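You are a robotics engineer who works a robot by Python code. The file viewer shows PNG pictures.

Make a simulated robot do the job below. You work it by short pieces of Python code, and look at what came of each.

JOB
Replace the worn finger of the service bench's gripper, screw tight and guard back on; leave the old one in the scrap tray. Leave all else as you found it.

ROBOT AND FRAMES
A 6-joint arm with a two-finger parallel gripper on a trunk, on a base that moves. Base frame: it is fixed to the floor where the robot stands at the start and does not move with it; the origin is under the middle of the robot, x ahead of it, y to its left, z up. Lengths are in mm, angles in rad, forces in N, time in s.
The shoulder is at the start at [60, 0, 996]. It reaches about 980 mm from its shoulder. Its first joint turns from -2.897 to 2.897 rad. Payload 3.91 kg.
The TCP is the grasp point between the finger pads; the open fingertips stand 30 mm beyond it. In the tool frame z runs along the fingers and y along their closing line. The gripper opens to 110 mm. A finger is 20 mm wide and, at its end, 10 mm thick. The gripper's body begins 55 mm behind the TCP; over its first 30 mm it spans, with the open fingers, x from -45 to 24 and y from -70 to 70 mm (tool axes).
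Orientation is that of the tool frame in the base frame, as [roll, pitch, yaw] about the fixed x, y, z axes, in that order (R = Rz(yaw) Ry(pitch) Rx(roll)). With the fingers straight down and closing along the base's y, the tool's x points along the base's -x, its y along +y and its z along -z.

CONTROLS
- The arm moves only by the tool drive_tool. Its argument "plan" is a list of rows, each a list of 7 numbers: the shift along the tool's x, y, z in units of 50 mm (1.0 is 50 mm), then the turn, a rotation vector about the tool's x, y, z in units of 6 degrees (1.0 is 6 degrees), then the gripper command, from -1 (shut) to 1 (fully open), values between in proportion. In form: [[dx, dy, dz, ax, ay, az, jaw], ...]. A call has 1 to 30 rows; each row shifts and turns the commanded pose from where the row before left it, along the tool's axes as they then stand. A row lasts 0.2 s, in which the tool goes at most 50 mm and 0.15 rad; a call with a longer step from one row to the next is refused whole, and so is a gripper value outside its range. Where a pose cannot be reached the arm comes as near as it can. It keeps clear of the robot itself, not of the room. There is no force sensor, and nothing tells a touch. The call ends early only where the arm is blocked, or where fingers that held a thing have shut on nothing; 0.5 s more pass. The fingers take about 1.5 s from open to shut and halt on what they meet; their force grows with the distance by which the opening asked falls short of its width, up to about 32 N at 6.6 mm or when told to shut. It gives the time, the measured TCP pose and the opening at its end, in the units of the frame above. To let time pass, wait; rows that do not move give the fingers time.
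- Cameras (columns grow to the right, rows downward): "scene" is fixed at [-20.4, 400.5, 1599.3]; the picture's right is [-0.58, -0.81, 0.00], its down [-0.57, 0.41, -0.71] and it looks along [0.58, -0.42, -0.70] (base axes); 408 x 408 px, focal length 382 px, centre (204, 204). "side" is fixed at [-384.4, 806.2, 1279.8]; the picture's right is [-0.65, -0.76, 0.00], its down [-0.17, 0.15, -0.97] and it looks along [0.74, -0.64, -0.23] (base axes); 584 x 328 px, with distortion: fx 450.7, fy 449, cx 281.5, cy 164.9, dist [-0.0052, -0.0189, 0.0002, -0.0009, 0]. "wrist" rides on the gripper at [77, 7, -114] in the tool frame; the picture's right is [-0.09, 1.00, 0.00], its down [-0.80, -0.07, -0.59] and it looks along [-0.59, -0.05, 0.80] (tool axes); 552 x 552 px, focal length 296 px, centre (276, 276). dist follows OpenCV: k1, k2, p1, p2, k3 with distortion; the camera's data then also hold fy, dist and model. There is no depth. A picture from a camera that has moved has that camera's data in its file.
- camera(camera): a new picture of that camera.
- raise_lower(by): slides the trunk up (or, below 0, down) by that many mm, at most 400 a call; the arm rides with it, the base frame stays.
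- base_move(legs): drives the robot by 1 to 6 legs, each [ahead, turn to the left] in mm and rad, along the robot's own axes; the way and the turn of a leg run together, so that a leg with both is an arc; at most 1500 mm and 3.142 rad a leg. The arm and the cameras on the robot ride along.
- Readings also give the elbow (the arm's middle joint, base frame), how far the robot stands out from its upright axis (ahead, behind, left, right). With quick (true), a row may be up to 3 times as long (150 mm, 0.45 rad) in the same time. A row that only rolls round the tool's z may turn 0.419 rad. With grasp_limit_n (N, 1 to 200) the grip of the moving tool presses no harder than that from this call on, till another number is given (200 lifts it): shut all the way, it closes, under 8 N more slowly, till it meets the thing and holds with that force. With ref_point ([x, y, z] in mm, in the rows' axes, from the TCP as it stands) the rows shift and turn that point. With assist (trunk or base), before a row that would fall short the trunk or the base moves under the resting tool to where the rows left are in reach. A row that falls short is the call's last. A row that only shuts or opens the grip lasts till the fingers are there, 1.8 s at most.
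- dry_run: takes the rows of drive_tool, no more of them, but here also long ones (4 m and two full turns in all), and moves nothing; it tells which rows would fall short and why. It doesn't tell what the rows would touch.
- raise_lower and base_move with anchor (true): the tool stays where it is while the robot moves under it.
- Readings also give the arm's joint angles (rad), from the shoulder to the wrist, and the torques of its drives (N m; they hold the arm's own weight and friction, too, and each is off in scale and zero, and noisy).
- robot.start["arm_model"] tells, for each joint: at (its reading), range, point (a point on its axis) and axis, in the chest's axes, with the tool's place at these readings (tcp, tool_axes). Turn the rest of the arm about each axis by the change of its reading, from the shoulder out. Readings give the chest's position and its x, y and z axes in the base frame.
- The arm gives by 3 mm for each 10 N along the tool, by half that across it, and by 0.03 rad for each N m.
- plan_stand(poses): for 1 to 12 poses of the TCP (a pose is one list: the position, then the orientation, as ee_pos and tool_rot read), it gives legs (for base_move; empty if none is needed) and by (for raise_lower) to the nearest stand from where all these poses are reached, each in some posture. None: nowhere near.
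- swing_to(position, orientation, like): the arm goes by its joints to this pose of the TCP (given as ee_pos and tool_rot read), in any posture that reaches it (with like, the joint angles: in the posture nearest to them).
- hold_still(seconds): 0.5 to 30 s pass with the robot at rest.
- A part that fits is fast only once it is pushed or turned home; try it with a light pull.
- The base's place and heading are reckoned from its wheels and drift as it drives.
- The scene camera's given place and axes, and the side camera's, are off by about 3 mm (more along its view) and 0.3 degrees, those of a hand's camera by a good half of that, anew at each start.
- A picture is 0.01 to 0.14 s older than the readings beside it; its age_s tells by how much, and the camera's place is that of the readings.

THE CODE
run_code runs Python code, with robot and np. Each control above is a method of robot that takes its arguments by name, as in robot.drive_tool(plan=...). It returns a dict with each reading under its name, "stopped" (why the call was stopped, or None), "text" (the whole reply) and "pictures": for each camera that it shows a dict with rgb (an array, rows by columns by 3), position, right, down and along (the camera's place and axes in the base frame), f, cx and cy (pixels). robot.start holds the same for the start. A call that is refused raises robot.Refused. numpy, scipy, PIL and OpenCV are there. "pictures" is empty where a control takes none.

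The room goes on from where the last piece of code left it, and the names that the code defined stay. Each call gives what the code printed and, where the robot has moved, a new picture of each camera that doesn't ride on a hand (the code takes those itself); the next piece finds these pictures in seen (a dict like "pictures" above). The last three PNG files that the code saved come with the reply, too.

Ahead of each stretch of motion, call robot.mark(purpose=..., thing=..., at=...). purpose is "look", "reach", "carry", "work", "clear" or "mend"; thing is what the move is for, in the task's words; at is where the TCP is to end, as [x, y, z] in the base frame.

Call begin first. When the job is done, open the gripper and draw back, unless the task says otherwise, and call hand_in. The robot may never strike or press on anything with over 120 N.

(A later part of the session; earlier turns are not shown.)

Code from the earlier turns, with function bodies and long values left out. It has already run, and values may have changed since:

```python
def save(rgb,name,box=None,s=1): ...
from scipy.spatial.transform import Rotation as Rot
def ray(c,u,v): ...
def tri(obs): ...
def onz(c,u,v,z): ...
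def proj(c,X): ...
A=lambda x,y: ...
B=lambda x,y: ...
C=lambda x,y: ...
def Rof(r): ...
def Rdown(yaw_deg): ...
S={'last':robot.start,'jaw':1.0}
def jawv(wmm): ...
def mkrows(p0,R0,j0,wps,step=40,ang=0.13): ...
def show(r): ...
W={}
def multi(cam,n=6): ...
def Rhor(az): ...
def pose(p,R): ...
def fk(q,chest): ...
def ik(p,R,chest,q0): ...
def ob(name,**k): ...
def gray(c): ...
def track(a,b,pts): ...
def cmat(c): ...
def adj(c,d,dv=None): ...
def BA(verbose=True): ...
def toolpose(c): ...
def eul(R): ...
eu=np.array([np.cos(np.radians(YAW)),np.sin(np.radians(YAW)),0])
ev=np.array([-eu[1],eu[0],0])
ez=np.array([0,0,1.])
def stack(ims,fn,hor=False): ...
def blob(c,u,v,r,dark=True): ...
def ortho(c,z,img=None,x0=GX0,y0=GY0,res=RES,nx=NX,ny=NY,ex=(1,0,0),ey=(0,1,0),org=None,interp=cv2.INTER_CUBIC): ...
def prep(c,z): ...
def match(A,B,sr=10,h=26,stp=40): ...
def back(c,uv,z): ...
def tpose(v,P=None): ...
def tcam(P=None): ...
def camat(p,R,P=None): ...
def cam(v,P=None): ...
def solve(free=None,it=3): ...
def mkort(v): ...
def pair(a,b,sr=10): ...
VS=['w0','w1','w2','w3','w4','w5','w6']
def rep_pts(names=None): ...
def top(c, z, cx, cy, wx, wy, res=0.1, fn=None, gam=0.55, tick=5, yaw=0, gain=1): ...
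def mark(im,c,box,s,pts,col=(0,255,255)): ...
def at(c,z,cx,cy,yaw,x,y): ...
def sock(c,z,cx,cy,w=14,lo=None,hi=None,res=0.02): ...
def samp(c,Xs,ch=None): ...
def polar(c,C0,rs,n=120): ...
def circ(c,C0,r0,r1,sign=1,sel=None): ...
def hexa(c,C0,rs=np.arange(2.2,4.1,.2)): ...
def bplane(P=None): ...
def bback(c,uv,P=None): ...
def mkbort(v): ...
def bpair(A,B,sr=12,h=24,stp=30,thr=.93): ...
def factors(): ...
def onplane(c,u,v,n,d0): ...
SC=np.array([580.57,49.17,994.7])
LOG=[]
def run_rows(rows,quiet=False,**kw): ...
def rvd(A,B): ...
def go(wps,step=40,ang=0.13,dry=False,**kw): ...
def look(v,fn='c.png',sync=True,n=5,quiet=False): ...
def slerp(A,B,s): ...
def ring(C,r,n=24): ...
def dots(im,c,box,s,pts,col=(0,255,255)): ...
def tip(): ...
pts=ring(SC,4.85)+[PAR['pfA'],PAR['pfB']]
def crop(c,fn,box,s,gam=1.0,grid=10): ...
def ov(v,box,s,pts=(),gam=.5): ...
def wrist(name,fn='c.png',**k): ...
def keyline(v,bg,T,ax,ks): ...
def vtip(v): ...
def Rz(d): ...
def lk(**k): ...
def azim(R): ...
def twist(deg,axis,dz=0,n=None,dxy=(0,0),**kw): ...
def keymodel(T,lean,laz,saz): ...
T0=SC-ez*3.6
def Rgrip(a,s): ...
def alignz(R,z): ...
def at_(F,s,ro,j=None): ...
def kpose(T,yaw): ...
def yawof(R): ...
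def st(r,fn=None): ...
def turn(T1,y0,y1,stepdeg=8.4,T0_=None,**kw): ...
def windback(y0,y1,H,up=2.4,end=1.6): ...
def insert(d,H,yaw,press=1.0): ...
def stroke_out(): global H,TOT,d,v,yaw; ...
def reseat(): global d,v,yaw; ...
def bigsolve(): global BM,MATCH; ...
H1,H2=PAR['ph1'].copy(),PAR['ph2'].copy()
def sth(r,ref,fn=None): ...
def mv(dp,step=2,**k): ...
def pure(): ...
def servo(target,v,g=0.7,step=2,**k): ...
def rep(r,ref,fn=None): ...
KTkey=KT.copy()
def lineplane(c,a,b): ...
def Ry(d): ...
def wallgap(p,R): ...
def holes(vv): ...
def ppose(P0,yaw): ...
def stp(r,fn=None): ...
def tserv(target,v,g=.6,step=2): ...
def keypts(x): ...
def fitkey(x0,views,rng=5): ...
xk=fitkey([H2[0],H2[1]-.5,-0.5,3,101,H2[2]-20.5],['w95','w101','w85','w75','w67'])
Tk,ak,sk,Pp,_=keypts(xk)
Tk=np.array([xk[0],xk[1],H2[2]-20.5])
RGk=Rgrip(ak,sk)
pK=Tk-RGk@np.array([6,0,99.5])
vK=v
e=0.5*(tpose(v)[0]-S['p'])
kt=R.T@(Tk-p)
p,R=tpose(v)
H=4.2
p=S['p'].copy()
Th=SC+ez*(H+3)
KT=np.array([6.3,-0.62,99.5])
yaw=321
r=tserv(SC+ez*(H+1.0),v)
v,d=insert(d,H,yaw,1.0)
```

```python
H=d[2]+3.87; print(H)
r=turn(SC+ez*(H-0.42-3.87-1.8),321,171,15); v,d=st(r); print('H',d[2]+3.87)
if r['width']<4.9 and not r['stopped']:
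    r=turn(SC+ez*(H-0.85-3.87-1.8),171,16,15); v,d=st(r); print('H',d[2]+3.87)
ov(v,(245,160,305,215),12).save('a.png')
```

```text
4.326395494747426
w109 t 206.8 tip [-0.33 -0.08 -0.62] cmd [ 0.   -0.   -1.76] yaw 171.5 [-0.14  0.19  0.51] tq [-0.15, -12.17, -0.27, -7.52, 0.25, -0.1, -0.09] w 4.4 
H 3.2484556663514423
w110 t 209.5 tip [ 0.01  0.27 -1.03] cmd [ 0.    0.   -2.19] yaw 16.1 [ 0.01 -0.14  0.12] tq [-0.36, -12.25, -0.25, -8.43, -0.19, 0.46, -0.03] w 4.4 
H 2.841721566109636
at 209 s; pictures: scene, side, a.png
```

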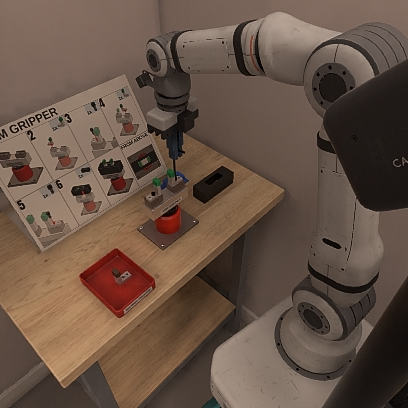

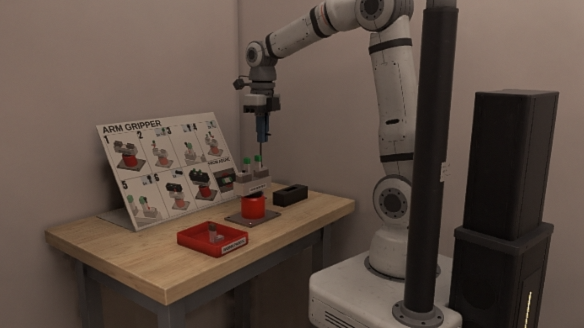

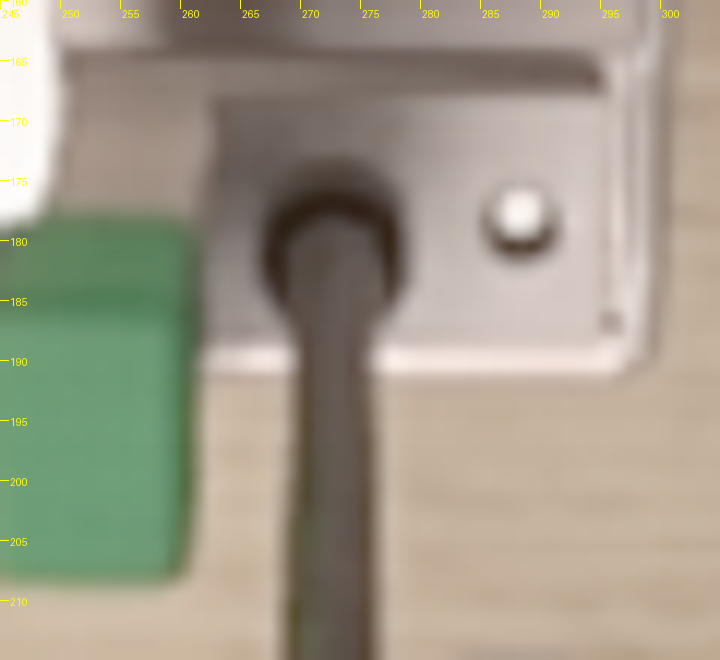

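```python
H=d[2]+3.87; KT=np.array([6.1,-0.5,99.5])
def reseat_in():
    global v,d
    r=windback(16,323,H); v,d=st(r); v,d=insert(d,H,323,1.3); return d[2]<H-2.8
def stroke_in(y0,y1,sd=15):
    global v,d,H,r
    dH=(y0-y1-(7 if y0==323 else 0))/360
    r=turn(SC+ez*(H-dH-3.87-1.5),y0,y1,sd); v,d=st(r); H1=d[2]+3.87; print('   H',round(H1,2),'expected',round(H-dH,2)); ok=abs(H1-H+dH)<0.3 and r['width']<4.9 and not r['stopped']; H=H1; return ok
for i in range(2):
    if not reseat_in(): print('not in'); break
    if not stroke_in(323,16): break
```

```text
w111 t 214.6 tip [-0.12 -0.32  5.61] cmd [0.   0.   4.44] yaw 322.7 [-0.06 -0.05 -0.31] tq [-0.13, -11.85, -0.2, -9.35, -0.15, -0.12, -0.08] w 4.4 
w112 t 215.7 tip [-0.04  0.34 -0.7 ] cmd [ 0.08  0.22 -2.36] yaw 322.7 [-0.13 -0.23 -0.3 ] tq [-1.42, -12.38, -0.09, -8.09, 0.17, 0.24, -0.02] w 4.4 
w113 t 220.3 tip [-0.43  0.23 -1.51] cmd [ 0.   -0.   -3.36] yaw 17.3 [ 0.02 -0.22  1.32] tq [-0.45, -12.18, -0.14, -9.01, -0.3, 0.19, -0.04] w 4.4 
   H 2.36 expected 2.01
at 220 s; pictures: scene, side
```

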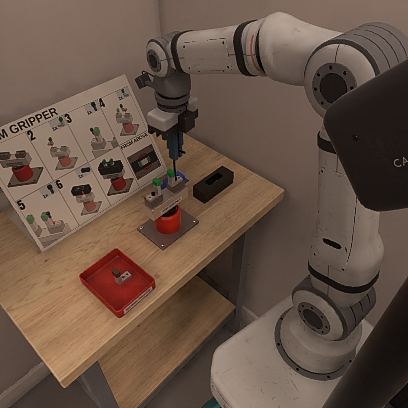

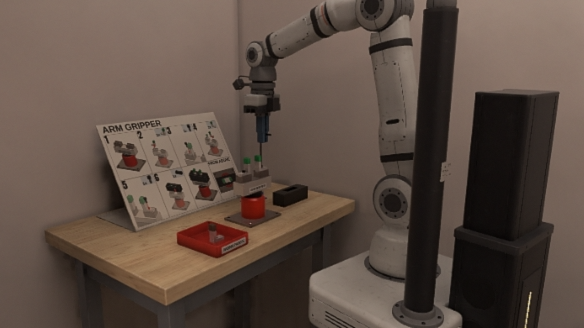

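```python
for i in range(2):
    if not reseat_in(): print('not in'); break
    ok=stroke_in(323,16)
    if r['width']>4.9 or r['stopped'] or H<1.1: break
W['sdx']=multi('side',6);W['scx']=multi('scene',6)
stack([ov(v,(245,160,305,215),10),ov('scx',(160,150,190,190),14),ov('sdx',(245,140,275,180),14)],'a.png',True);
```

```text
w114 t 225.2 tip [-0.38 -0.09  6.93] cmd [0.   0.   3.96] yaw 321.4 [-0.27  0.05 -1.58] tq [-0.17, -12.86, -0.21, -8.96, -0.02, -0.1, 0.02] w 4.4 
w115 t 226.2 tip [ 0.79 -0.18  1.53] cmd [ 0.26  0.07 -2.84] yaw 322.7 [-0.24  0.02 -0.32] tq [-0.13, -11.38, -0.23, -8.55, -0.19, -0.25, -0.1] w 4.4 
not in
at 226 s; pictures: scene, side, a.png
```

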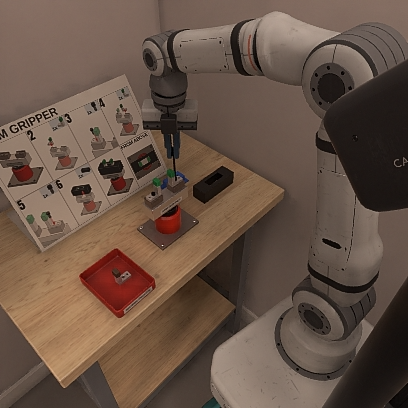

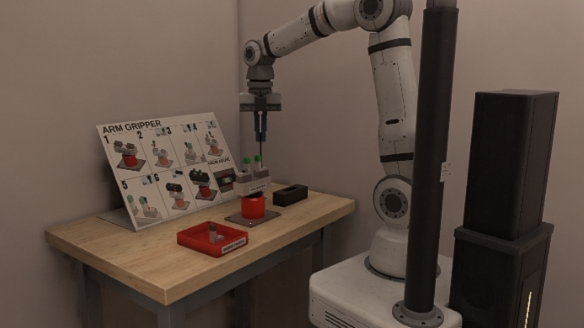

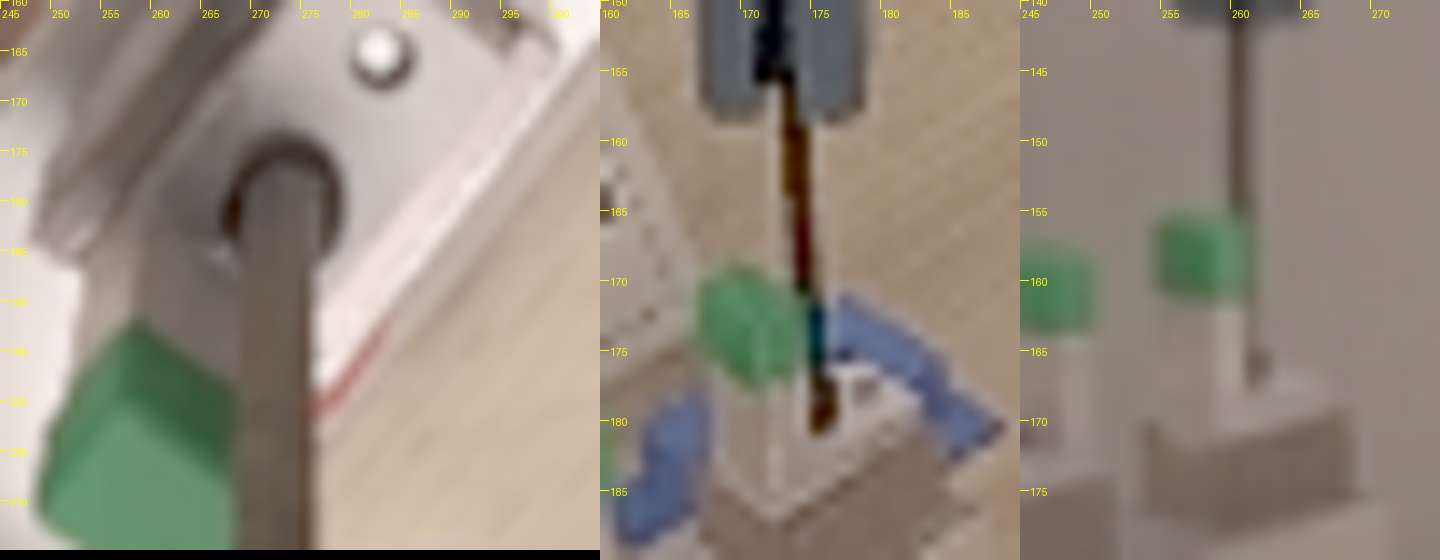

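```python
p=S['p']+[-d[0],-d[1],0.8]
r=go([(p,None,None,.6),(p,None)],quiet=True); v,d=st(r)
ov(v,(245,160,305,215),10).save('a.png')
```

```text
w116 t 226.9 tip [-0.76 -0.24  1.81] cmd [-0.53  0.24 -2.04] yaw 322.7 [-0.24  0.02 -0.33] tq [-0.4, -12.57, -0.13, -9.19, -0.16, 0.01, -0.03] w 4.4
at 227 s; pictures: scene, side, a.png
```

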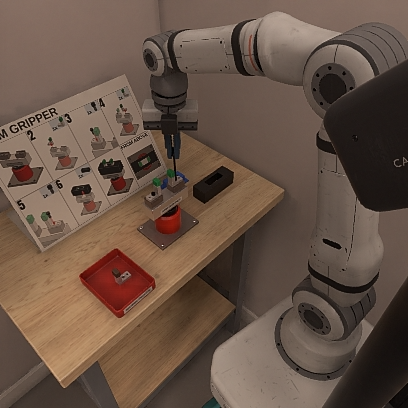

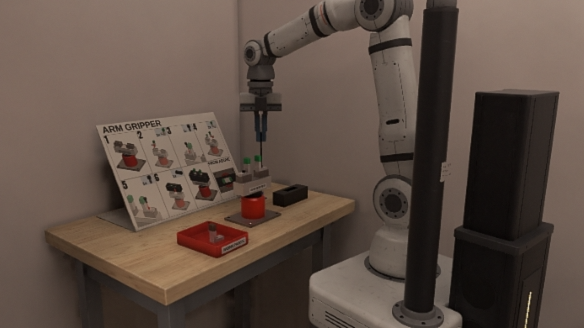

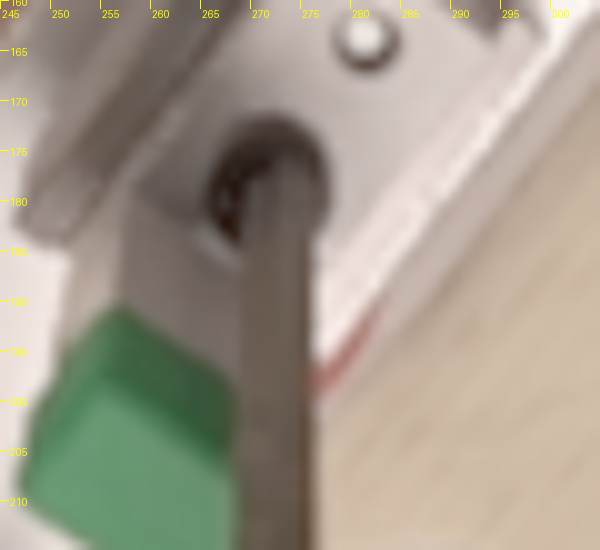

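```python
for e in LOG[-4:]: print(len(e[0]),[l for l in e[1]['text'].split('\n') if not l.startswith(('elbow','trunk','robot x','stands','chest axes'))])
for a in VS[-9:]:
    p,R=tpose(a); print(a,(p-W[a]['pc']).round(2),rvd(R,W[a]['Rc']),(W[a]['tcp']-p).round(1))
```

```text
21 ['time_s: 220.3', 'ee_pos: [573.8, 47.9, 1093.2]', 'tool_rot: [-3.14, -0.002, 0.279]', 'width: 4.4', 'joint angles: [-0.108, 0.099, 0.0, 1.826, 0.0, 1.213, 2.971]', 'joint torques: [-0.45, -12.18, -0.14, -9.01, -0.3, 0.19, -0.04]', "joints allow a turn about the tool's z of: [0.0, -5.934]", 'chest position: [78.9, -0.0, 996.6]']
23 ['time_s: 225.2', 'ee_pos: [575.3, 53.4, 1100.1]', 'tool_rot: [3.141, -0.004, -0.652]', 'width: 4.4', 'joint angles: [-0.122, 0.099, 0.0, 1.803, -0.003, 1.239, -2.367]', 'joint torques: [-0.17, -12.86, -0.21, -8.96, -0.02, -0.1, 0.02]', "joints allow a turn about the tool's z of: [5.236, -0.524]", 'chest position: [78.9, -0.1, 996.6]']
4 ['time_s: 226.2', 'ee_pos: [575.2, 53.4, 1096.1]', 'tool_rot: [3.141, -0.002, -0.65]', 'width: 4.4', 'joint angles: [-0.12, 0.106, 0.0, 1.81, -0.003, 1.225, -2.368]', 'joint torques: [-0.13, -11.38, -0.23, -8.55, -0.19, -0.25, -0.1]', "joints allow a turn about the tool's z of: [5.236, -0.524]", 'chest position: [78.8, -0.0, 996.6]']
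3 ['time_s: 226.9', 'ee_pos: [574.5, 52.7, 1095.5]', 'tool_rot: [3.141, -0.004, -0.652]', 'width: 4.4', 'joint angles: [-0.122, 0.101, 0.0, 1.815, -0.003, 1.225, -2.367]', 'joint torques: [-0.4, -12.57, -0.13, -9.19, -0.16, 0.01, -0.03]', "joints allow a turn about the tool's z of: [5.236, -0.524]", 'chest position: [78.8, -0.1, 996.6]']
w108 [0.69 0.42 2.39] [-0.14  0.07 -0.05] [-1.3  0.8 -0.6]
w109 [ 0.75 -0.    2.34] [-0.24  0.39  0.63] [ 0.3  0.3 -0.1]
w110 [0.51 0.01 2.41] [-0.09  0.06  0.24] [-0.4  1.2  0. ]
w111 [ 0.57 -0.42  2.41] [-0.16  0.15 -0.19] [-0.3  0.  -1. ]
w112 [0.23 0.12 2.88] [-0.23 -0.03 -0.18] [-1.1  1.1  0.1]
w113 [-0.02 -0.19  3.09] [-0.08 -0.02  1.44] [-0.3  0.8  0.5]
w114 [0.57 0.29 4.21] [-0.37  0.25 -1.46] [ 0.1  0.4 -1. ]
w115 [ 1.32 -0.04  5.61] [-0.34  0.22 -0.2 ] [-1.   0.7  0.4]
w116 [ 0.56 -0.27  5.09] [-0.34  0.22 -0.21] [-0.2  0.  -0.5]
at 227 s; pictures: none, as the robot has not moved
```

```python
r=go([(S['p']+[-.6*d[0],-.6*d[1],0],None),(S['p']+[-.6*d[0],-.6*d[1],-2],None,None,.8)],quiet=True); v,d=st(r)
```

```text
w117 t 228.0 tip [-0.12  0.38 -0.33] cmd [-0.07  0.39 -4.04] yaw 322.7 [-0.14  0.03 -0.33] tq [-0.44, -12.23, -0.21, -9.05, -0.25, -0.03, 0.01] w 4.4
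at 228 s; pictures: scene, side
```

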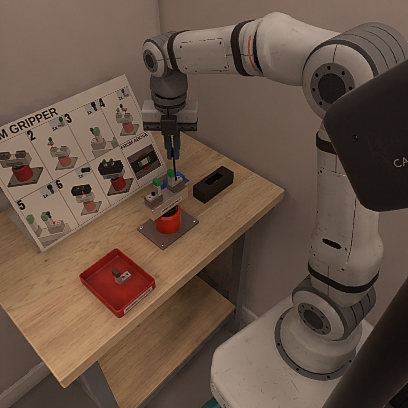

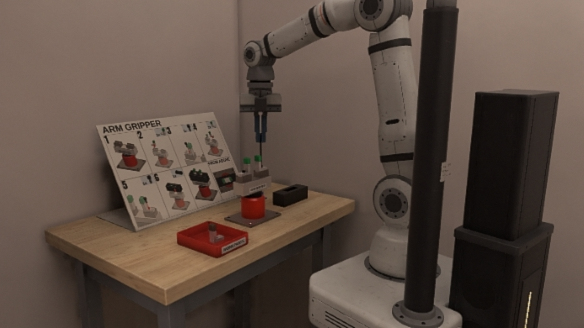

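```python
S['p']=S['p']+ez*3.5
r=mv([0.05,-.2,-2.8],1); v,d=st(r); H=d[2]+3.87; print('H',H)
def stroke_in(y0,y1,sd=15,press=1.0):
    global v,d,H,r
    dH=(y0-y1-(7 if y0>320 else 0))/360
    r=turn(SC+ez*(H-dH-3.87-press),y0,y1,sd); v,d=st(r); H1=d[2]+3.87; print('   H',round(H1,2),'expected',round(H-dH,2)); ok=abs(H1-H+dH)<0.45 and r['width']<4.9 and not r['stopped']; H=min(H1,H-dH+.05); return ok
if H>1.5: ok=stroke_in(323,20)
```

```text
w118 t 229.0 tip [-0.07  0.33 -1.84] cmd [-0.02  0.19 -3.34] yaw 322.7 [-0.2  -0.09 -0.32] tq [0.6, -10.64, -0.21, -6.92, -0.31, 0.1, -0.08] w 4.4 
H 2.0261190798424833
w119 t 233.8 tip [-0.35  0.1  -2.65] cmd [ 0.   -0.   -3.67] yaw 19.8 [ 0.03 -0.09 -0.23] tq [-0.71, -11.44, -0.11, -7.87, -0.13, -0.13, -0.04] w 4.4 
   H 1.22 expected 1.2
at 234 s; pictures: scene, side
```

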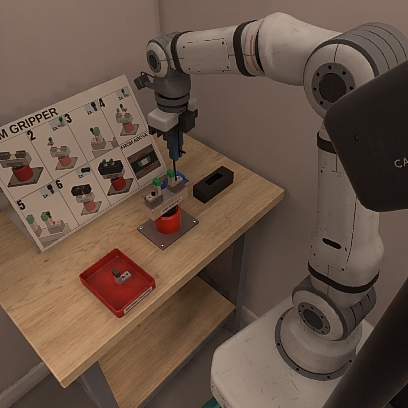

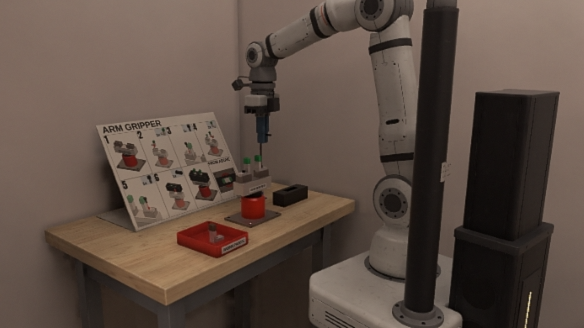

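```python
def reseat_in():
    global v,d,r
    r=windback(20,327,H,up=2.8,end=2.0); v,d=st(r); v,d=insert(d,H,327,1.0)
    return d[2]<H-2.8
if reseat_in():
    if stroke_in(327,110) and stroke_in(110,20,10):
        print(reseat_in())
```

```text
w120 t 238.7 tip [0.19 0.05 4.18] cmd [0.   0.   3.22] yaw 325.4 [ 0.   -0.04 -1.65] tq [-0.3, -12.92, -0.14, -9.15, -0.11, -0.01, -0.03] w 4.4 
w121 t 239.6 tip [-0.14  0.53 -1.82] cmd [-0.14 -0.03 -3.68] yaw 326.5 [ 0.05 -0.02 -0.48] tq [-0.97, -12.07, -0.12, -8.13, 0.05, 0.2, 0.0] w 4.4 
w122 t 243.0 tip [-0.25 -0.21 -3.14] cmd [ 0.   -0.   -4.23] yaw 111.6 [-0.24 -0.08  1.62] tq [-1.17, -12.78, -0.21, -8.14, 0.13, 0.26, -0.07] w 4.4 
   H 0.73 expected 0.64
w123 t 245.1 tip [-0.26  0.14 -3.25] cmd [ 0.    0.   -4.43] yaw 21.1 [ 0.02 -0.1   1.13] tq [-0.65, -12.5, -0.1, -8.45, -0.09, 0.13, -0.04] w 4.4 
   H 0.62 expected 0.44
w124 t 250.1 tip [-1.23  0.83  5.4 ] cmd [0.   0.   2.49] yaw 326.5 [-0.09  0.17 -0.46] tq [-0.3, -12.34, -0.18, -9.47, -0.08, -0.01, -0.01] w 4.4 
w125 t 251.2 tip [-0.06  0.54 -0.89] cmd [ 0.86 -0.58 -4.41] yaw 326.6 [-0.1   0.12 -0.41] tq [-0.48, -12.25, -0.17, -8.93, 0.02, -0.02, -0.1] w 4.4 
False
at 251 s; pictures: scene, side
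```

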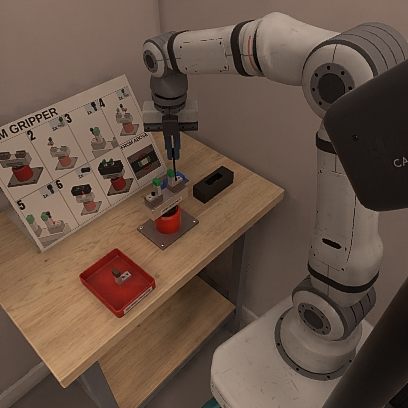

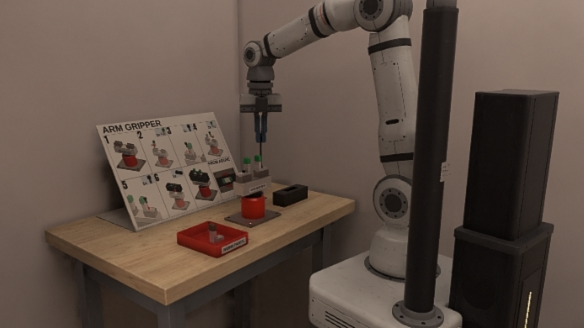

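```python
S['p']=S['p']+np.array([-.6,.7,3.2])
r=mv([0,-.3,-3.7],1.2); v,d=st(r); H=d[2]+3.87; print('H',H)
def tighten(y0,y1,sd=10):
    global v,d,r
    T=tip(); T[:2]=SC[:2]+0.5*(T[:2]-SC[:2]); load=r['joint torques'][3]+9.3
    T[2]+=-(y0-y1)/360-np.clip((2.0-load)*0.5,-.5,.8)
    r=turn(T,y0,y1,sd); v,d=st(r); print('    H %.2f'%(d[2]+3.87))
yaw=327
if H<0.8:
    for y1 in (260,230,210,195,180,165,150,135,120):
        tighten(yaw,y1); yaw=y1
        if r['width']>4.7 or r['joint torques'][6]>0.12 or r['stopped']: break
```

```text
w126 t 252.2 tip [ 0.15  0.4  -3.47] cmd [ 0.26 -0.18 -4.91] yaw 326.6 [-0.01  0.21 -0.42] tq [0.69, -10.57, -0.13, -7.2, -0.47, -0.11, -0.06] w 4.4 
H 0.39829122842592835
w127 t 254.1 tip [ 0.33  0.09 -3.67] cmd [ 0.13 -0.09 -5.05] yaw 260.0 [ 0.27 -0.06 -0.02] tq [-0.1, -10.02, -0.09, -7.17, -0.31, 0.11, -0.03] w 4.4 
    H 0.20
w128 t 255.0 tip [ 0.26 -0.1  -3.72] cmd [ 0.07 -0.05 -5.06] yaw 230.7 [ 0.02 -0.11  0.68] tq [0.4, -10.25, -0.21, -7.59, -0.08, -0.1, -0.04] w 4.4 
    H 0.15
w129 t 255.8 tip [ 0.15 -0.24 -3.83] cmd [ 0.03 -0.02 -5.27] yaw 210.1 [ 0.12 -0.14  0.1 ] tq [-0.58, -10.86, -0.14, -6.98, -0.19, -0.16, -0.05] w 4.4 
    H 0.04
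w130 t 256.6 tip [ 0.04 -0.13 -3.84] cmd [ 0.02 -0.01 -5.15] yaw 195.2 [ 0.13 -0.14  0.24] tq [-1.12, -10.59, -0.06, -7.19, 0.06, 0.18, 0.0] w 4.4 
    H 0.03
w131 t 257.4 tip [ 0.02 -0.12 -3.86] cmd [ 0.01 -0.01 -5.13] yaw 180.6 [-0.04 -0.42  0.55] tq [0.14, -10.85, -0.14, -6.84, 0.0, 0.37, -0.01] w 4.4 
    H 0.01
w132 t 258.1 tip [ 0.03 -0.1  -3.93] cmd [ 0.   -0.   -4.95] yaw 165.3 [ 0.14 -0.19  0.34] tq [0.18, -10.76, -0.16, -6.58, -0.28, 0.17, -0.07] w 4.4 
    H -0.06
w133 t 259.1 tip [-0.03 -0.39 -3.99] cmd [ 0.   -0.   -4.63] yaw 150.0 [0.25 0.04 0.03] tq [0.13, -11.98, -0.16, -7.55, -0.35, 0.1, -0.03] w 4.4 
    H -0.12
w134 t 259.8 tip [-0.21 -0.4  -4.04] cmd [ 0.   -0.   -4.79] yaw 136.0 [-0.01  0.1   1.03] tq [0.15, -11.72, -0.04, -7.57, -0.1, 0.08, -0.04] w 4.4 
    H -0.17
w135 t 260.5 tip [-0.26 -0.27 -4.08] cmd [ 0.   -0.   -4.97] yaw 120.1 [ 0.25 -0.05  0.11] tq [-0.05, -11.92, -0.22, -7.68, -0.07, -0.13, -0.01] w 4.4 
    H -0.21
at 261 s; pictures: scene, side
```

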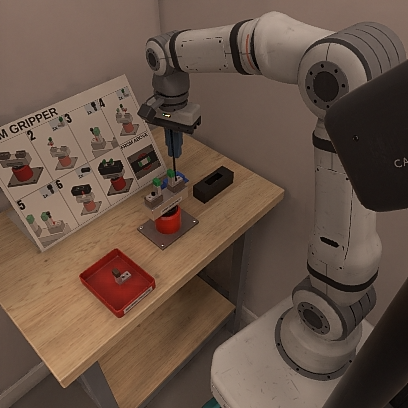

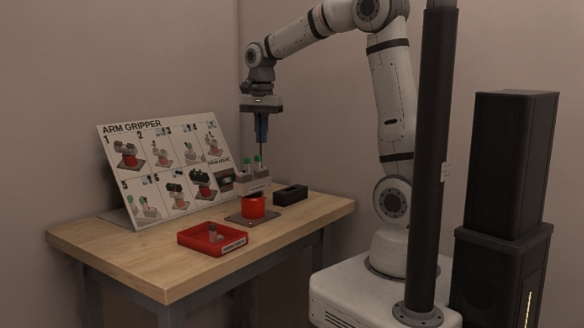

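```python
for y1 in (105,93,83,73,63,53):
    tighten(yaw,y1,6); yaw=y1
    if r['width']>4.7 or r['joint torques'][6]>0.12 or r['stopped'] or abs(rvd(tpose(v)[1],S['R'])[2])>2.5: break
ov(v,(245,160,305,215),10).save('a.png')
```

```text
w136 t 261.7 tip [-0.44 -0.21 -4.11] cmd [ 0.  -0.  -5.2] yaw 105.0 [ 0.1  -0.07 -0.04] tq [-0.78, -10.71, -0.13, -7.94, -0.1, 0.07, -0.03] w 4.4 
    H -0.24
w137 t 262.4 tip [-0.61 -0.13 -4.14] cmd [ 0.   -0.   -5.56] yaw 93.6 [ 0.04 -0.38  0.62] tq [-0.67, -9.76, -0.12, -7.49, -0.17, 0.01, -0.02] w 4.4 
    H -0.27
w138 t 263.1 tip [-0.44 -0.04 -4.12] cmd [ 0.   -0.   -5.68] yaw 83.4 [-0.01 -0.25  0.42] tq [-0.43, -10.76, -0.19, -6.89, -0.1, -0.17, 0.01] w 4.4 
    H -0.25
w139 t 263.8 tip [-0.43 -0.04 -4.14] cmd [ 0.  -0.  -5.5] yaw 73.6 [ 0.12 -0.22  0.62] tq [0.65, -11.54, -0.14, -7.68, -0.31, 0.21, 0.08] w 4.4 
    H -0.27
w140 t 264.5 tip [-0.52 -0.04 -4.14] cmd [ 0.   -0.   -5.72] yaw 63.8 [ 0.04 -0.07  0.81] tq [0.04, -10.79, -0.12, -6.92, 0.0, -0.21, 0.17] w 4.5 
    H -0.27
at 264 s; pictures: scene, side, a.png
```

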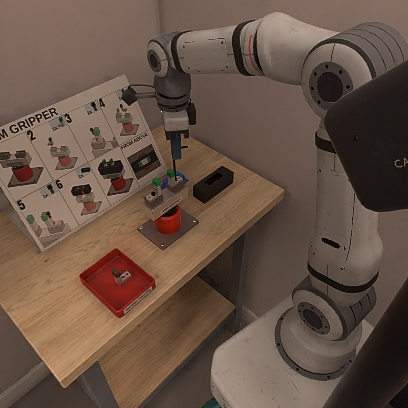

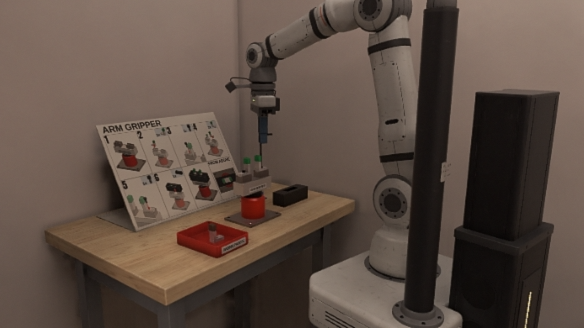

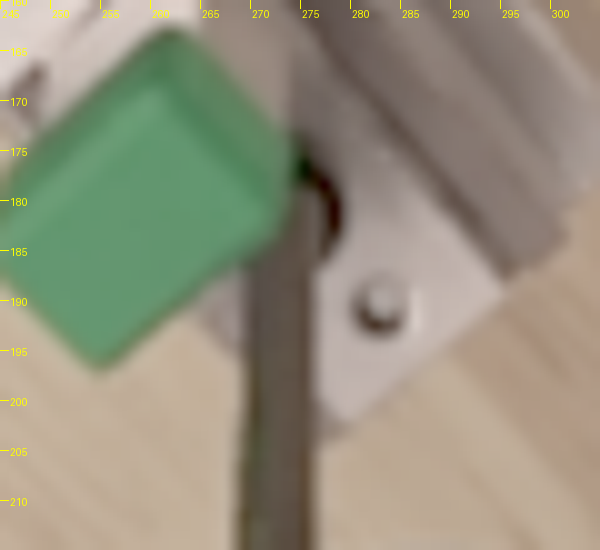

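```python
for y1 in (58,53,48,43,38,33):
    tighten(yaw,y1,3); yaw=y1
    if r['width']>4.9 or r['joint torques'][6]>0.45 or r['stopped'] or abs(rvd(tpose(v)[1],S['R'])[2])>3: break
W['sdx']=multi('side',6);W['scx']=multi('scene',6)
p,R=tpose(v); kp=[p+R@(KT-[k,0,91]) for k in (20,33)]
stack([ov(v,(245,160,305,290),5),ov('scx',(150,135,200,190),12,kp),ov('sdx',(240,120,280,180),11,kp)],'a.png',True);
```

```text
w141 t 265.1 tip [-0.54  0.02 -4.12] cmd [ 0.   -0.   -5.54] yaw 59.6 [ 0.03 -0.03  1.59] tq [-0.23, -10.55, -0.29, -7.13, -0.05, -0.14, 0.21] w 4.5 
    H -0.25
w142 t 265.8 tip [-0.71  0.12 -4.16] cmd [ 0.   -0.   -5.47] yaw 53.6 [0.03 0.06 0.57] tq [-0.46, -10.73, -0.2, -7.0, 0.04, -0.02, 0.28] w 4.5 
    H -0.29
w143 t 266.5 tip [-0.67  0.2  -4.17] cmd [ 0.   -0.   -5.34] yaw 49.5 [-0.03  0.22  1.45] tq [-0.85, -9.7, -0.12, -7.92, 0.34, -0.35, 0.33] w 4.6 
    H -0.30
w144 t 267.1 tip [-0.82  0.39 -4.11] cmd [ 0.   -0.   -5.66] yaw 44.5 [0.05 0.22 1.54] tq [-0.22, -10.53, -0.14, -7.17, 0.12, -0.23, 0.36] w 4.6 
    H -0.24
w145 t 267.7 tip [-0.67  0.42 -4.13] cmd [ 0.   -0.   -5.61] yaw 39.5 [0.05 0.09 1.48] tq [0.17, -9.98, -0.14, -7.46, 0.2, -0.06, 0.44] w 4.6 
    H -0.26
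w146 t 268.4 tip [-0.57  0.42 -4.11] cmd [ 0.  -0.  -5.7] yaw 34.3 [-0.1  -0.05  1.32] tq [0.25, -10.32, -0.11, -7.28, 0.17, -0.08, 0.53] w 4.8 
    H -0.24
at 268 s; pictures: scene, side, a.png
```

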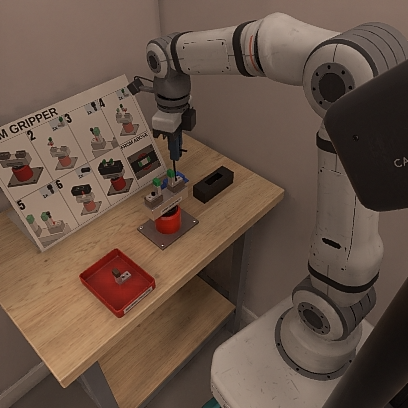

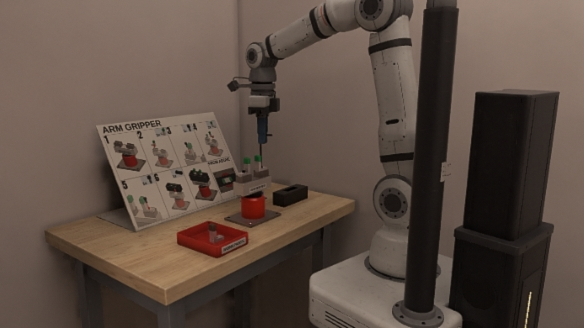

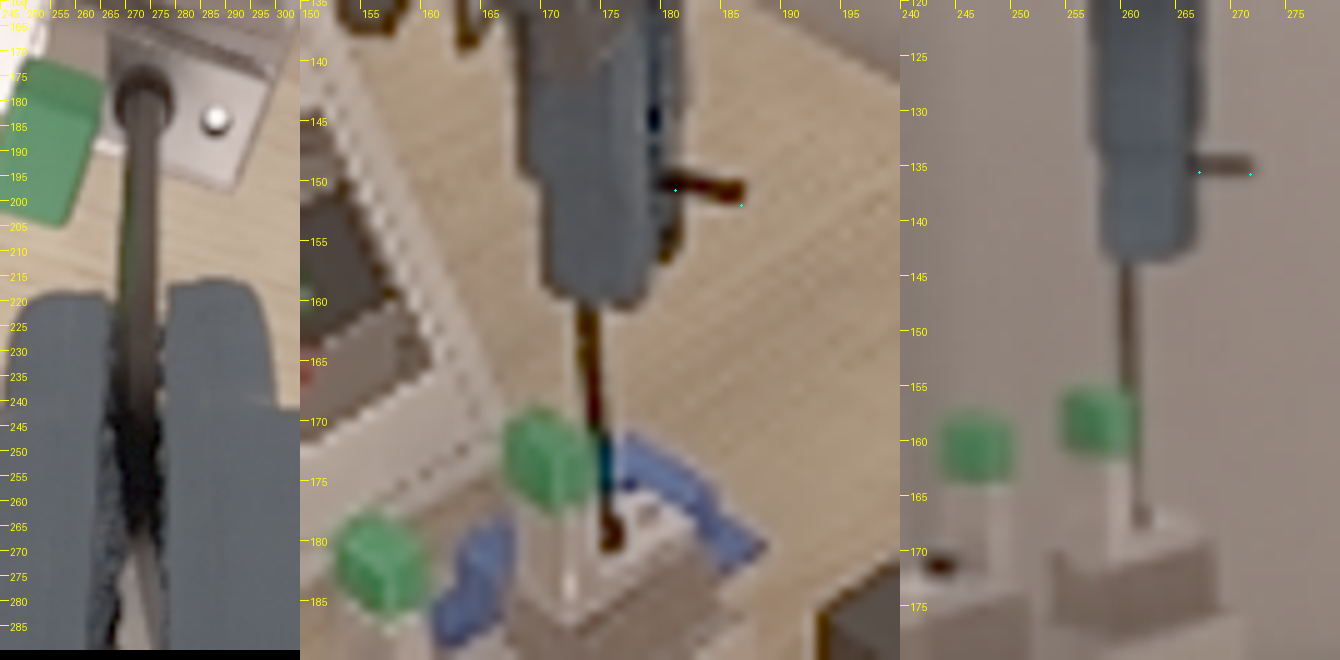

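```python
r=turn(tip()+ez*.7,33,39,3); yaw=39; v,d=st(r)
H=-0.27
if abs(r['joint torques'][6]+.05)<0.13:
    robot.mark(purpose='carry',thing='hex key',at=list(kpose(T0,339)[0]))
    Tu=SC+ez*(H+3.0); n=20
    wps=[kpose((tip()+Tu)/2,39),kpose(Tu,39),kpose(Tu,40)]+[kpose(Tu-ez*.8*(i+1)/n,40+297*(i+1)/n) for i in range(n)]+[kpose(Tu-ez*.8,339)]
    r=go(wps,ang=.41,quiet=True); yaw=339; v,d=st(r)
```

```text
w147 t 269.1 tip [-0.86  0.48 -4.16] cmd [ 0. -0. -5.] yaw 37.6 [-0.06  0.12 -1.36] tq [-0.85, -11.74, -0.27, -7.81, -0.03, -0.09, -0.02] w 4.1 
w148 t 274.3 tip [-0.23  0.43  2.33] cmd [0.   0.   1.93] yaw 338.5 [-0.06 -0.05 -0.52] tq [0.38, -13.14, -0.32, -9.03, -0.18, 0.05, -0.08] w 4.2
at 274 s; pictures: scene, side
```

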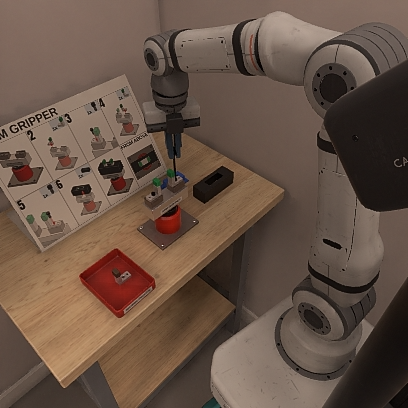

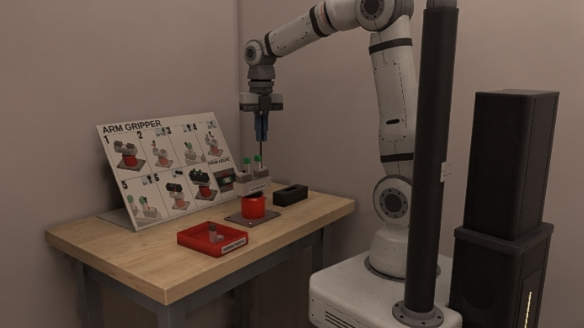

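```python
stack([ov(a,(255,165,290,205),12,ring(SC+ez*(h-.3),4.7)+ring(tpose(a)[0]+tpose(a)[1]@KT,2.7,8)) for a,h in ((v,0),('w120',1.5),('w124',.7))],'a.png',True);
```

```text
at 274 s; pictures: a.png
```

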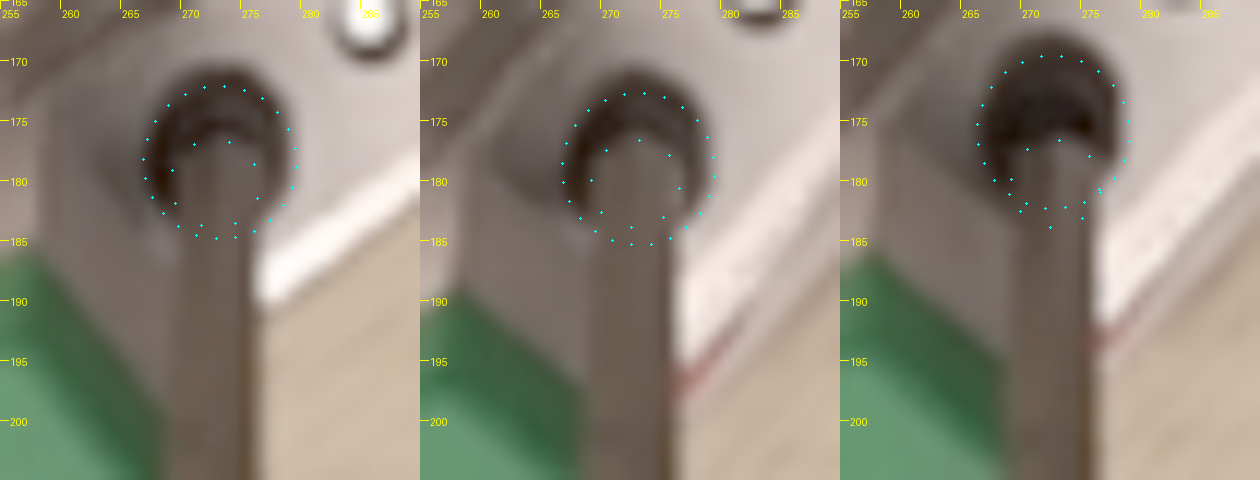

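```python
KT=np.array([6.2,-0.3,99.3]); d=vtip(v)-SC; H=-0.07
v,d=insert(d,H,339,1.0)
if d[2]>-3.5 and d[2]<-1.3:
    r=mv([0,0,-3.9-d[2]-1.0],1); v,d=st(r)
if d[2]<-3.5:
    a_,s_,_=keymodel(T0,3,159,159); Rl=Rgrip(a_,s_); t=tip(); t[:2]=SC[:2]+.5*(t[:2]-SC[:2]); pl=t+ez*.3-Rl@KT
    robot.mark(purpose='clear',thing='hex key',at=list(pl+ez*40))
    r=go([(pl,Rl,None,2.6),(pl,None),(pl,None,jawv(22))],quiet=True); v,d=st(r)
    W['scx']=multi('scene',6);W['sdx']=multi('side',6); _,_,kp=keymodel(T0,4.6,159,159)
    stack([ov(v,(235,160,315,310),4,kp),ov('scx',(155,135,195,190),11,kp),ov('sdx',(240,120,280,180),10,kp)],'a.png',True);
```

```text
w149 t 275.6 tip [-0.25  0.28 -3.05] cmd [ 0.17 -0.37 -4.97] yaw 338.5 [-0.08 -0.09 -0.51] tq [-0.2, -10.86, -0.21, -7.74, -0.06, -0.12, -0.04] w 4.2 
w150 t 276.1 tip [-0.25  0.3  -3.9 ] cmd [ 0.17 -0.37 -6.82] yaw 338.5 [-0.08 -0.11 -0.51] tq [-0.38, -9.89, -0.17, -6.76, -0.17, -0.16, -0.01] w 4.2 
w151 t 277.6 tip [-0.31  0.87 -6.19] cmd [ 0.08 -0.19 -6.52] yaw 338.8 [-0.11 -0.02 -0.21] tq [-0.12, -12.33, -0.2, -8.85, -0.18, -0.17, -0.01] w 22.5
at 278 s; pictures: scene, side, a.png
```

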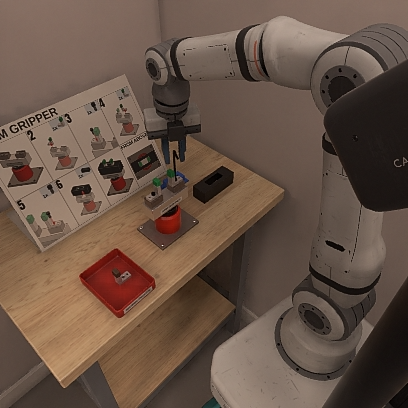

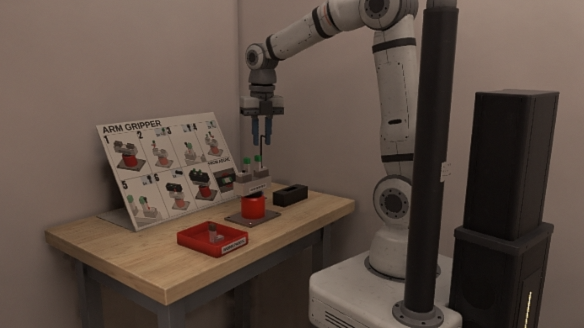

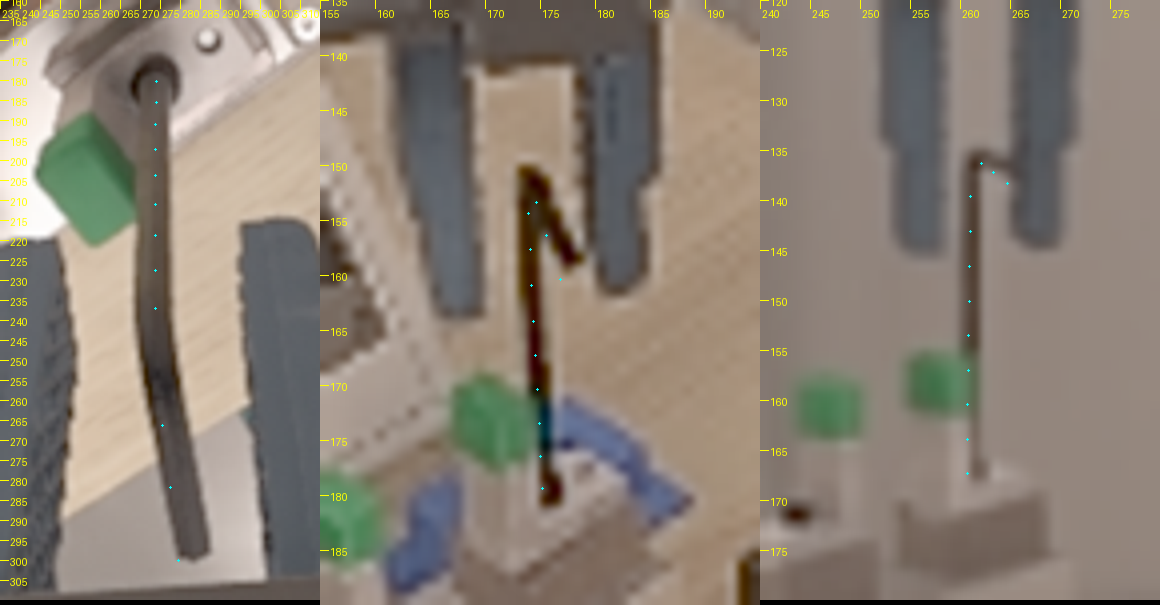

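```python
xk=fitkey([T0[0],T0[1],-3.3,1.2,163,T0[2]-.3],[v,'scx'],rng=4)
Tk,ak,sk,Pp,_=keypts(xk)
S['p']=S['p']+0.6*(tpose(v)[0]-S['p'])
RH2=Rhor(xk[4]-90-1); d2=RH2[:,2]; Kc=Tk+ak*58.6
lat=(Kc-SC)@RH2[:,1]; print('key at grip height: depth',(Kc-SC)@d2,'lateral',lat)
Fg=Kc-RH2[:,1]*lat+d2*1.3; Fg[2]=T0[2]+58.6; pH2=Fg-28*d2
R0=S['R']; F0=S['p']+28*R0[:,2]
def at2(F,s,j=None,st_=20): R=slerp(R0,RH2,s); return (np.array(F)-28*R[:,2],R,j,st_)
wps=[at2(F0+ez*42,0,None,14),at2(F0+ez*52-d2*10,.12),at2(Fg+ez*55-d2*34,.4),at2(Fg+ez*25-d2*38,.75),at2(Fg+ez*2-d2*26,1),at2(Fg-d2*14,1,None,7)]
rows=mkrows(S['p'],S['R'],S['jaw'],wps,25,.125); print(len(rows))
q=S['last']['joint angles']; ch=np.array(S['last']['chest position']); p,R=S['p'].copy(),S['R'].copy(); mins=[]
for i,row in enumerate(rows):
    p=p+R@np.array(row[:3])*50; R=R@Rot.from_rotvec(np.radians(6)*np.array(row[3:6])).as_matrix(); q,e=ik(p,R,ch,q)
    fp=np.array([p+R@[x,y,z] for x in(-10,0,10) for y in(-24,-11,11,24) for z in(30,15,0)])
    mins.append((round(np.linalg.norm(fp[:,None]-Pp[None],axis=2).min()),round((p-205*R[:,2]-[500,-264,0])@-eu),round(np.degrees(q[6]))))
print(mins)
r=go(wps,step=25,ang=.125,dry=True)
if 'every row' in r['text'] and min(m[2] for m in mins)>-166:
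    robot.mark(purpose='reach',thing='hex key',at=list(pH2))
    r=go(wps,step=25,ang=.125,quiet=True); v=rep(r,pH2,'c.png')
    ov(v,(225,95,355,300),4,Pp).save('a.png')
```

```text
37 0.4 [ 5.8072e+02  5.0010e+01 -3.7800e+00  8.8000e-01  1.6321e+02  9.9076e+02]
key at grip height: depth 0.5316576360644084 lateral 4.065896327276272
24
[(11, 305, -151), (10, 305, -151), (20, 305, -151), (24, 286, -152), (27, 268, -152), (31, 249, -153), (30, 223, -153), (31, 197, -153), (33, 171, -153), (35, 147, -153), (39, 123, -153), (37, 106, -152), (35, 91, -152), (34, 77, -151), (34, 66, -151), (35, 56, -151), (35, 49, -150), (32, 49, -150), (30, 51, -150), (28, 54, -150), (26, 60, -150), (23, 67, -150), (18, 72, -150), (12, 77, -150)]
24 every row is in reach
w152 t 282.9 off uvz [13.23 -7.7  -0.94] vis-cmd [-0.81 -1.11 -0.94] [-0.16 -0.09 -0.16] tq [-0.59, -15.87, -0.23, -5.9, 0.61, 0.93, -0.01] w 22.5
at 283 s; pictures: scene, side, c.png, a.png
```

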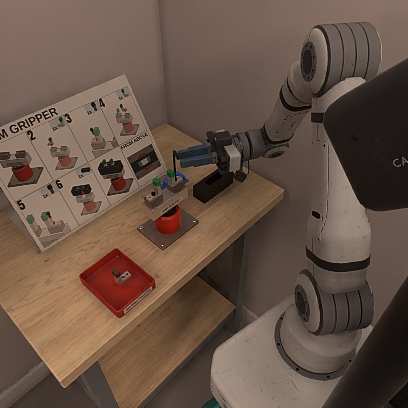

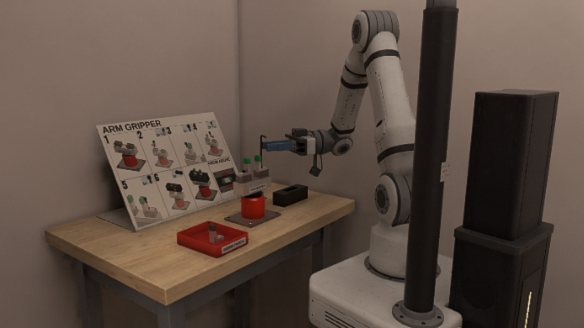

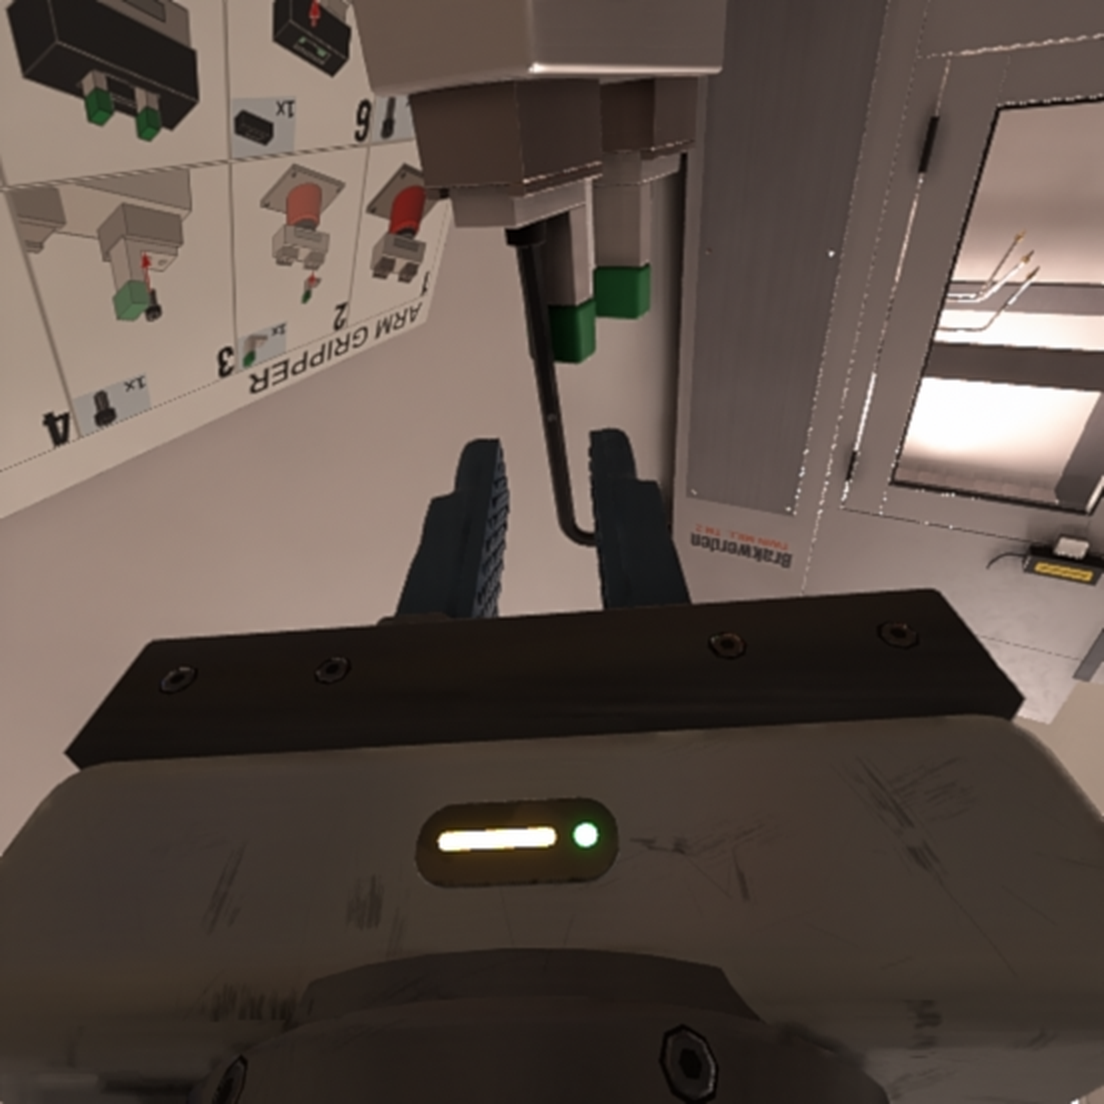

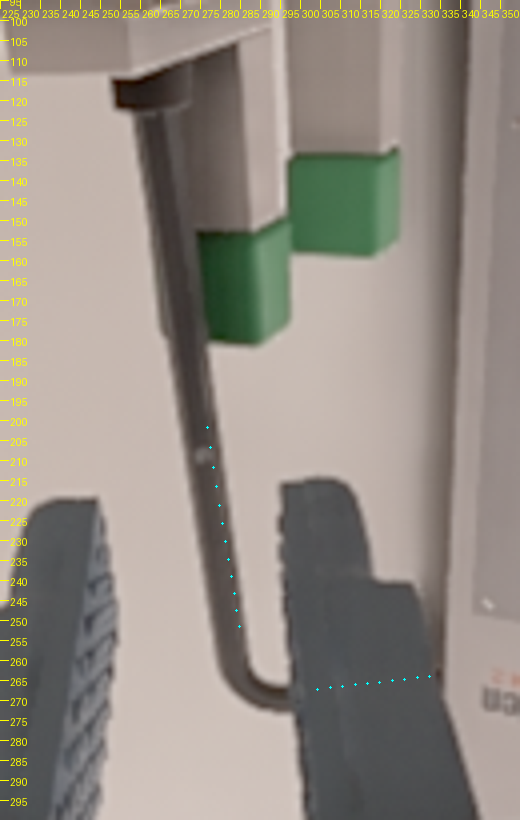

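```python
i1=ov(v,(225,90,305,135),9,pts); i2=ov('w14',(225,85,305,130),9,pts)
e=0.6*(tpose(v)[0]-S['p']); q=pH2-e+RH2[:,1]*0.3
r=go([(q,None,jawv(18),4),(q,None)],quiet=True); v=rep(r,pH2)
p,R=tpose(v); kk=R.T@(Kc-p); print('key in tool',kk)
if not 25.3<kk[2]<27.6: r=servo(pH2+RH2[:,1]*0.3,v,.8); v=rep(r,pH2); p,R=tpose(v); kk=R.T@(Kc-p); print('key in tool',kk)
if 24.8<kk[2]<27.9:
    r=go([(S['p'],None,-1)],quiet=True); v=rep(r,pH2)
W['scx']=multi('scene',6); p,R=tpose(v); KT=R.T@(T0-p); print(KT)
stack([stack([i1,i2],'a.png'),ov(v,(225,95,355,300),4),ov('scx',(155,135,195,190),11,[p+R@[x,0,KT[2]] for x in range(-30,60,10)])],'a.png',True);
```

```text
w153 t 284.2 off uvz [-0.37  0.12 -0.18] vis-cmd [-0.15 -0.37 -0.74] [-0.24 -0.11 -0.14] tq [0.1, -14.89, -0.3, -5.51, 0.47, 1.11, -0.06] w 19.6 
key in tool [ 0.19514724  4.05531917 26.30543756]
w154 t 284.9 off uvz [-0.09  0.04 -0.59] vis-cmd [-0.18 -0.66 -1.16] [-0.22 -0.08 -0.14] tq [-0.04, -15.43, -0.16, -5.86, 0.59, 0.99, -0.05] w 4.9 
[57.92446445  0.20405237 26.25493305]
at 285 s; pictures: scene, side, a.png
```

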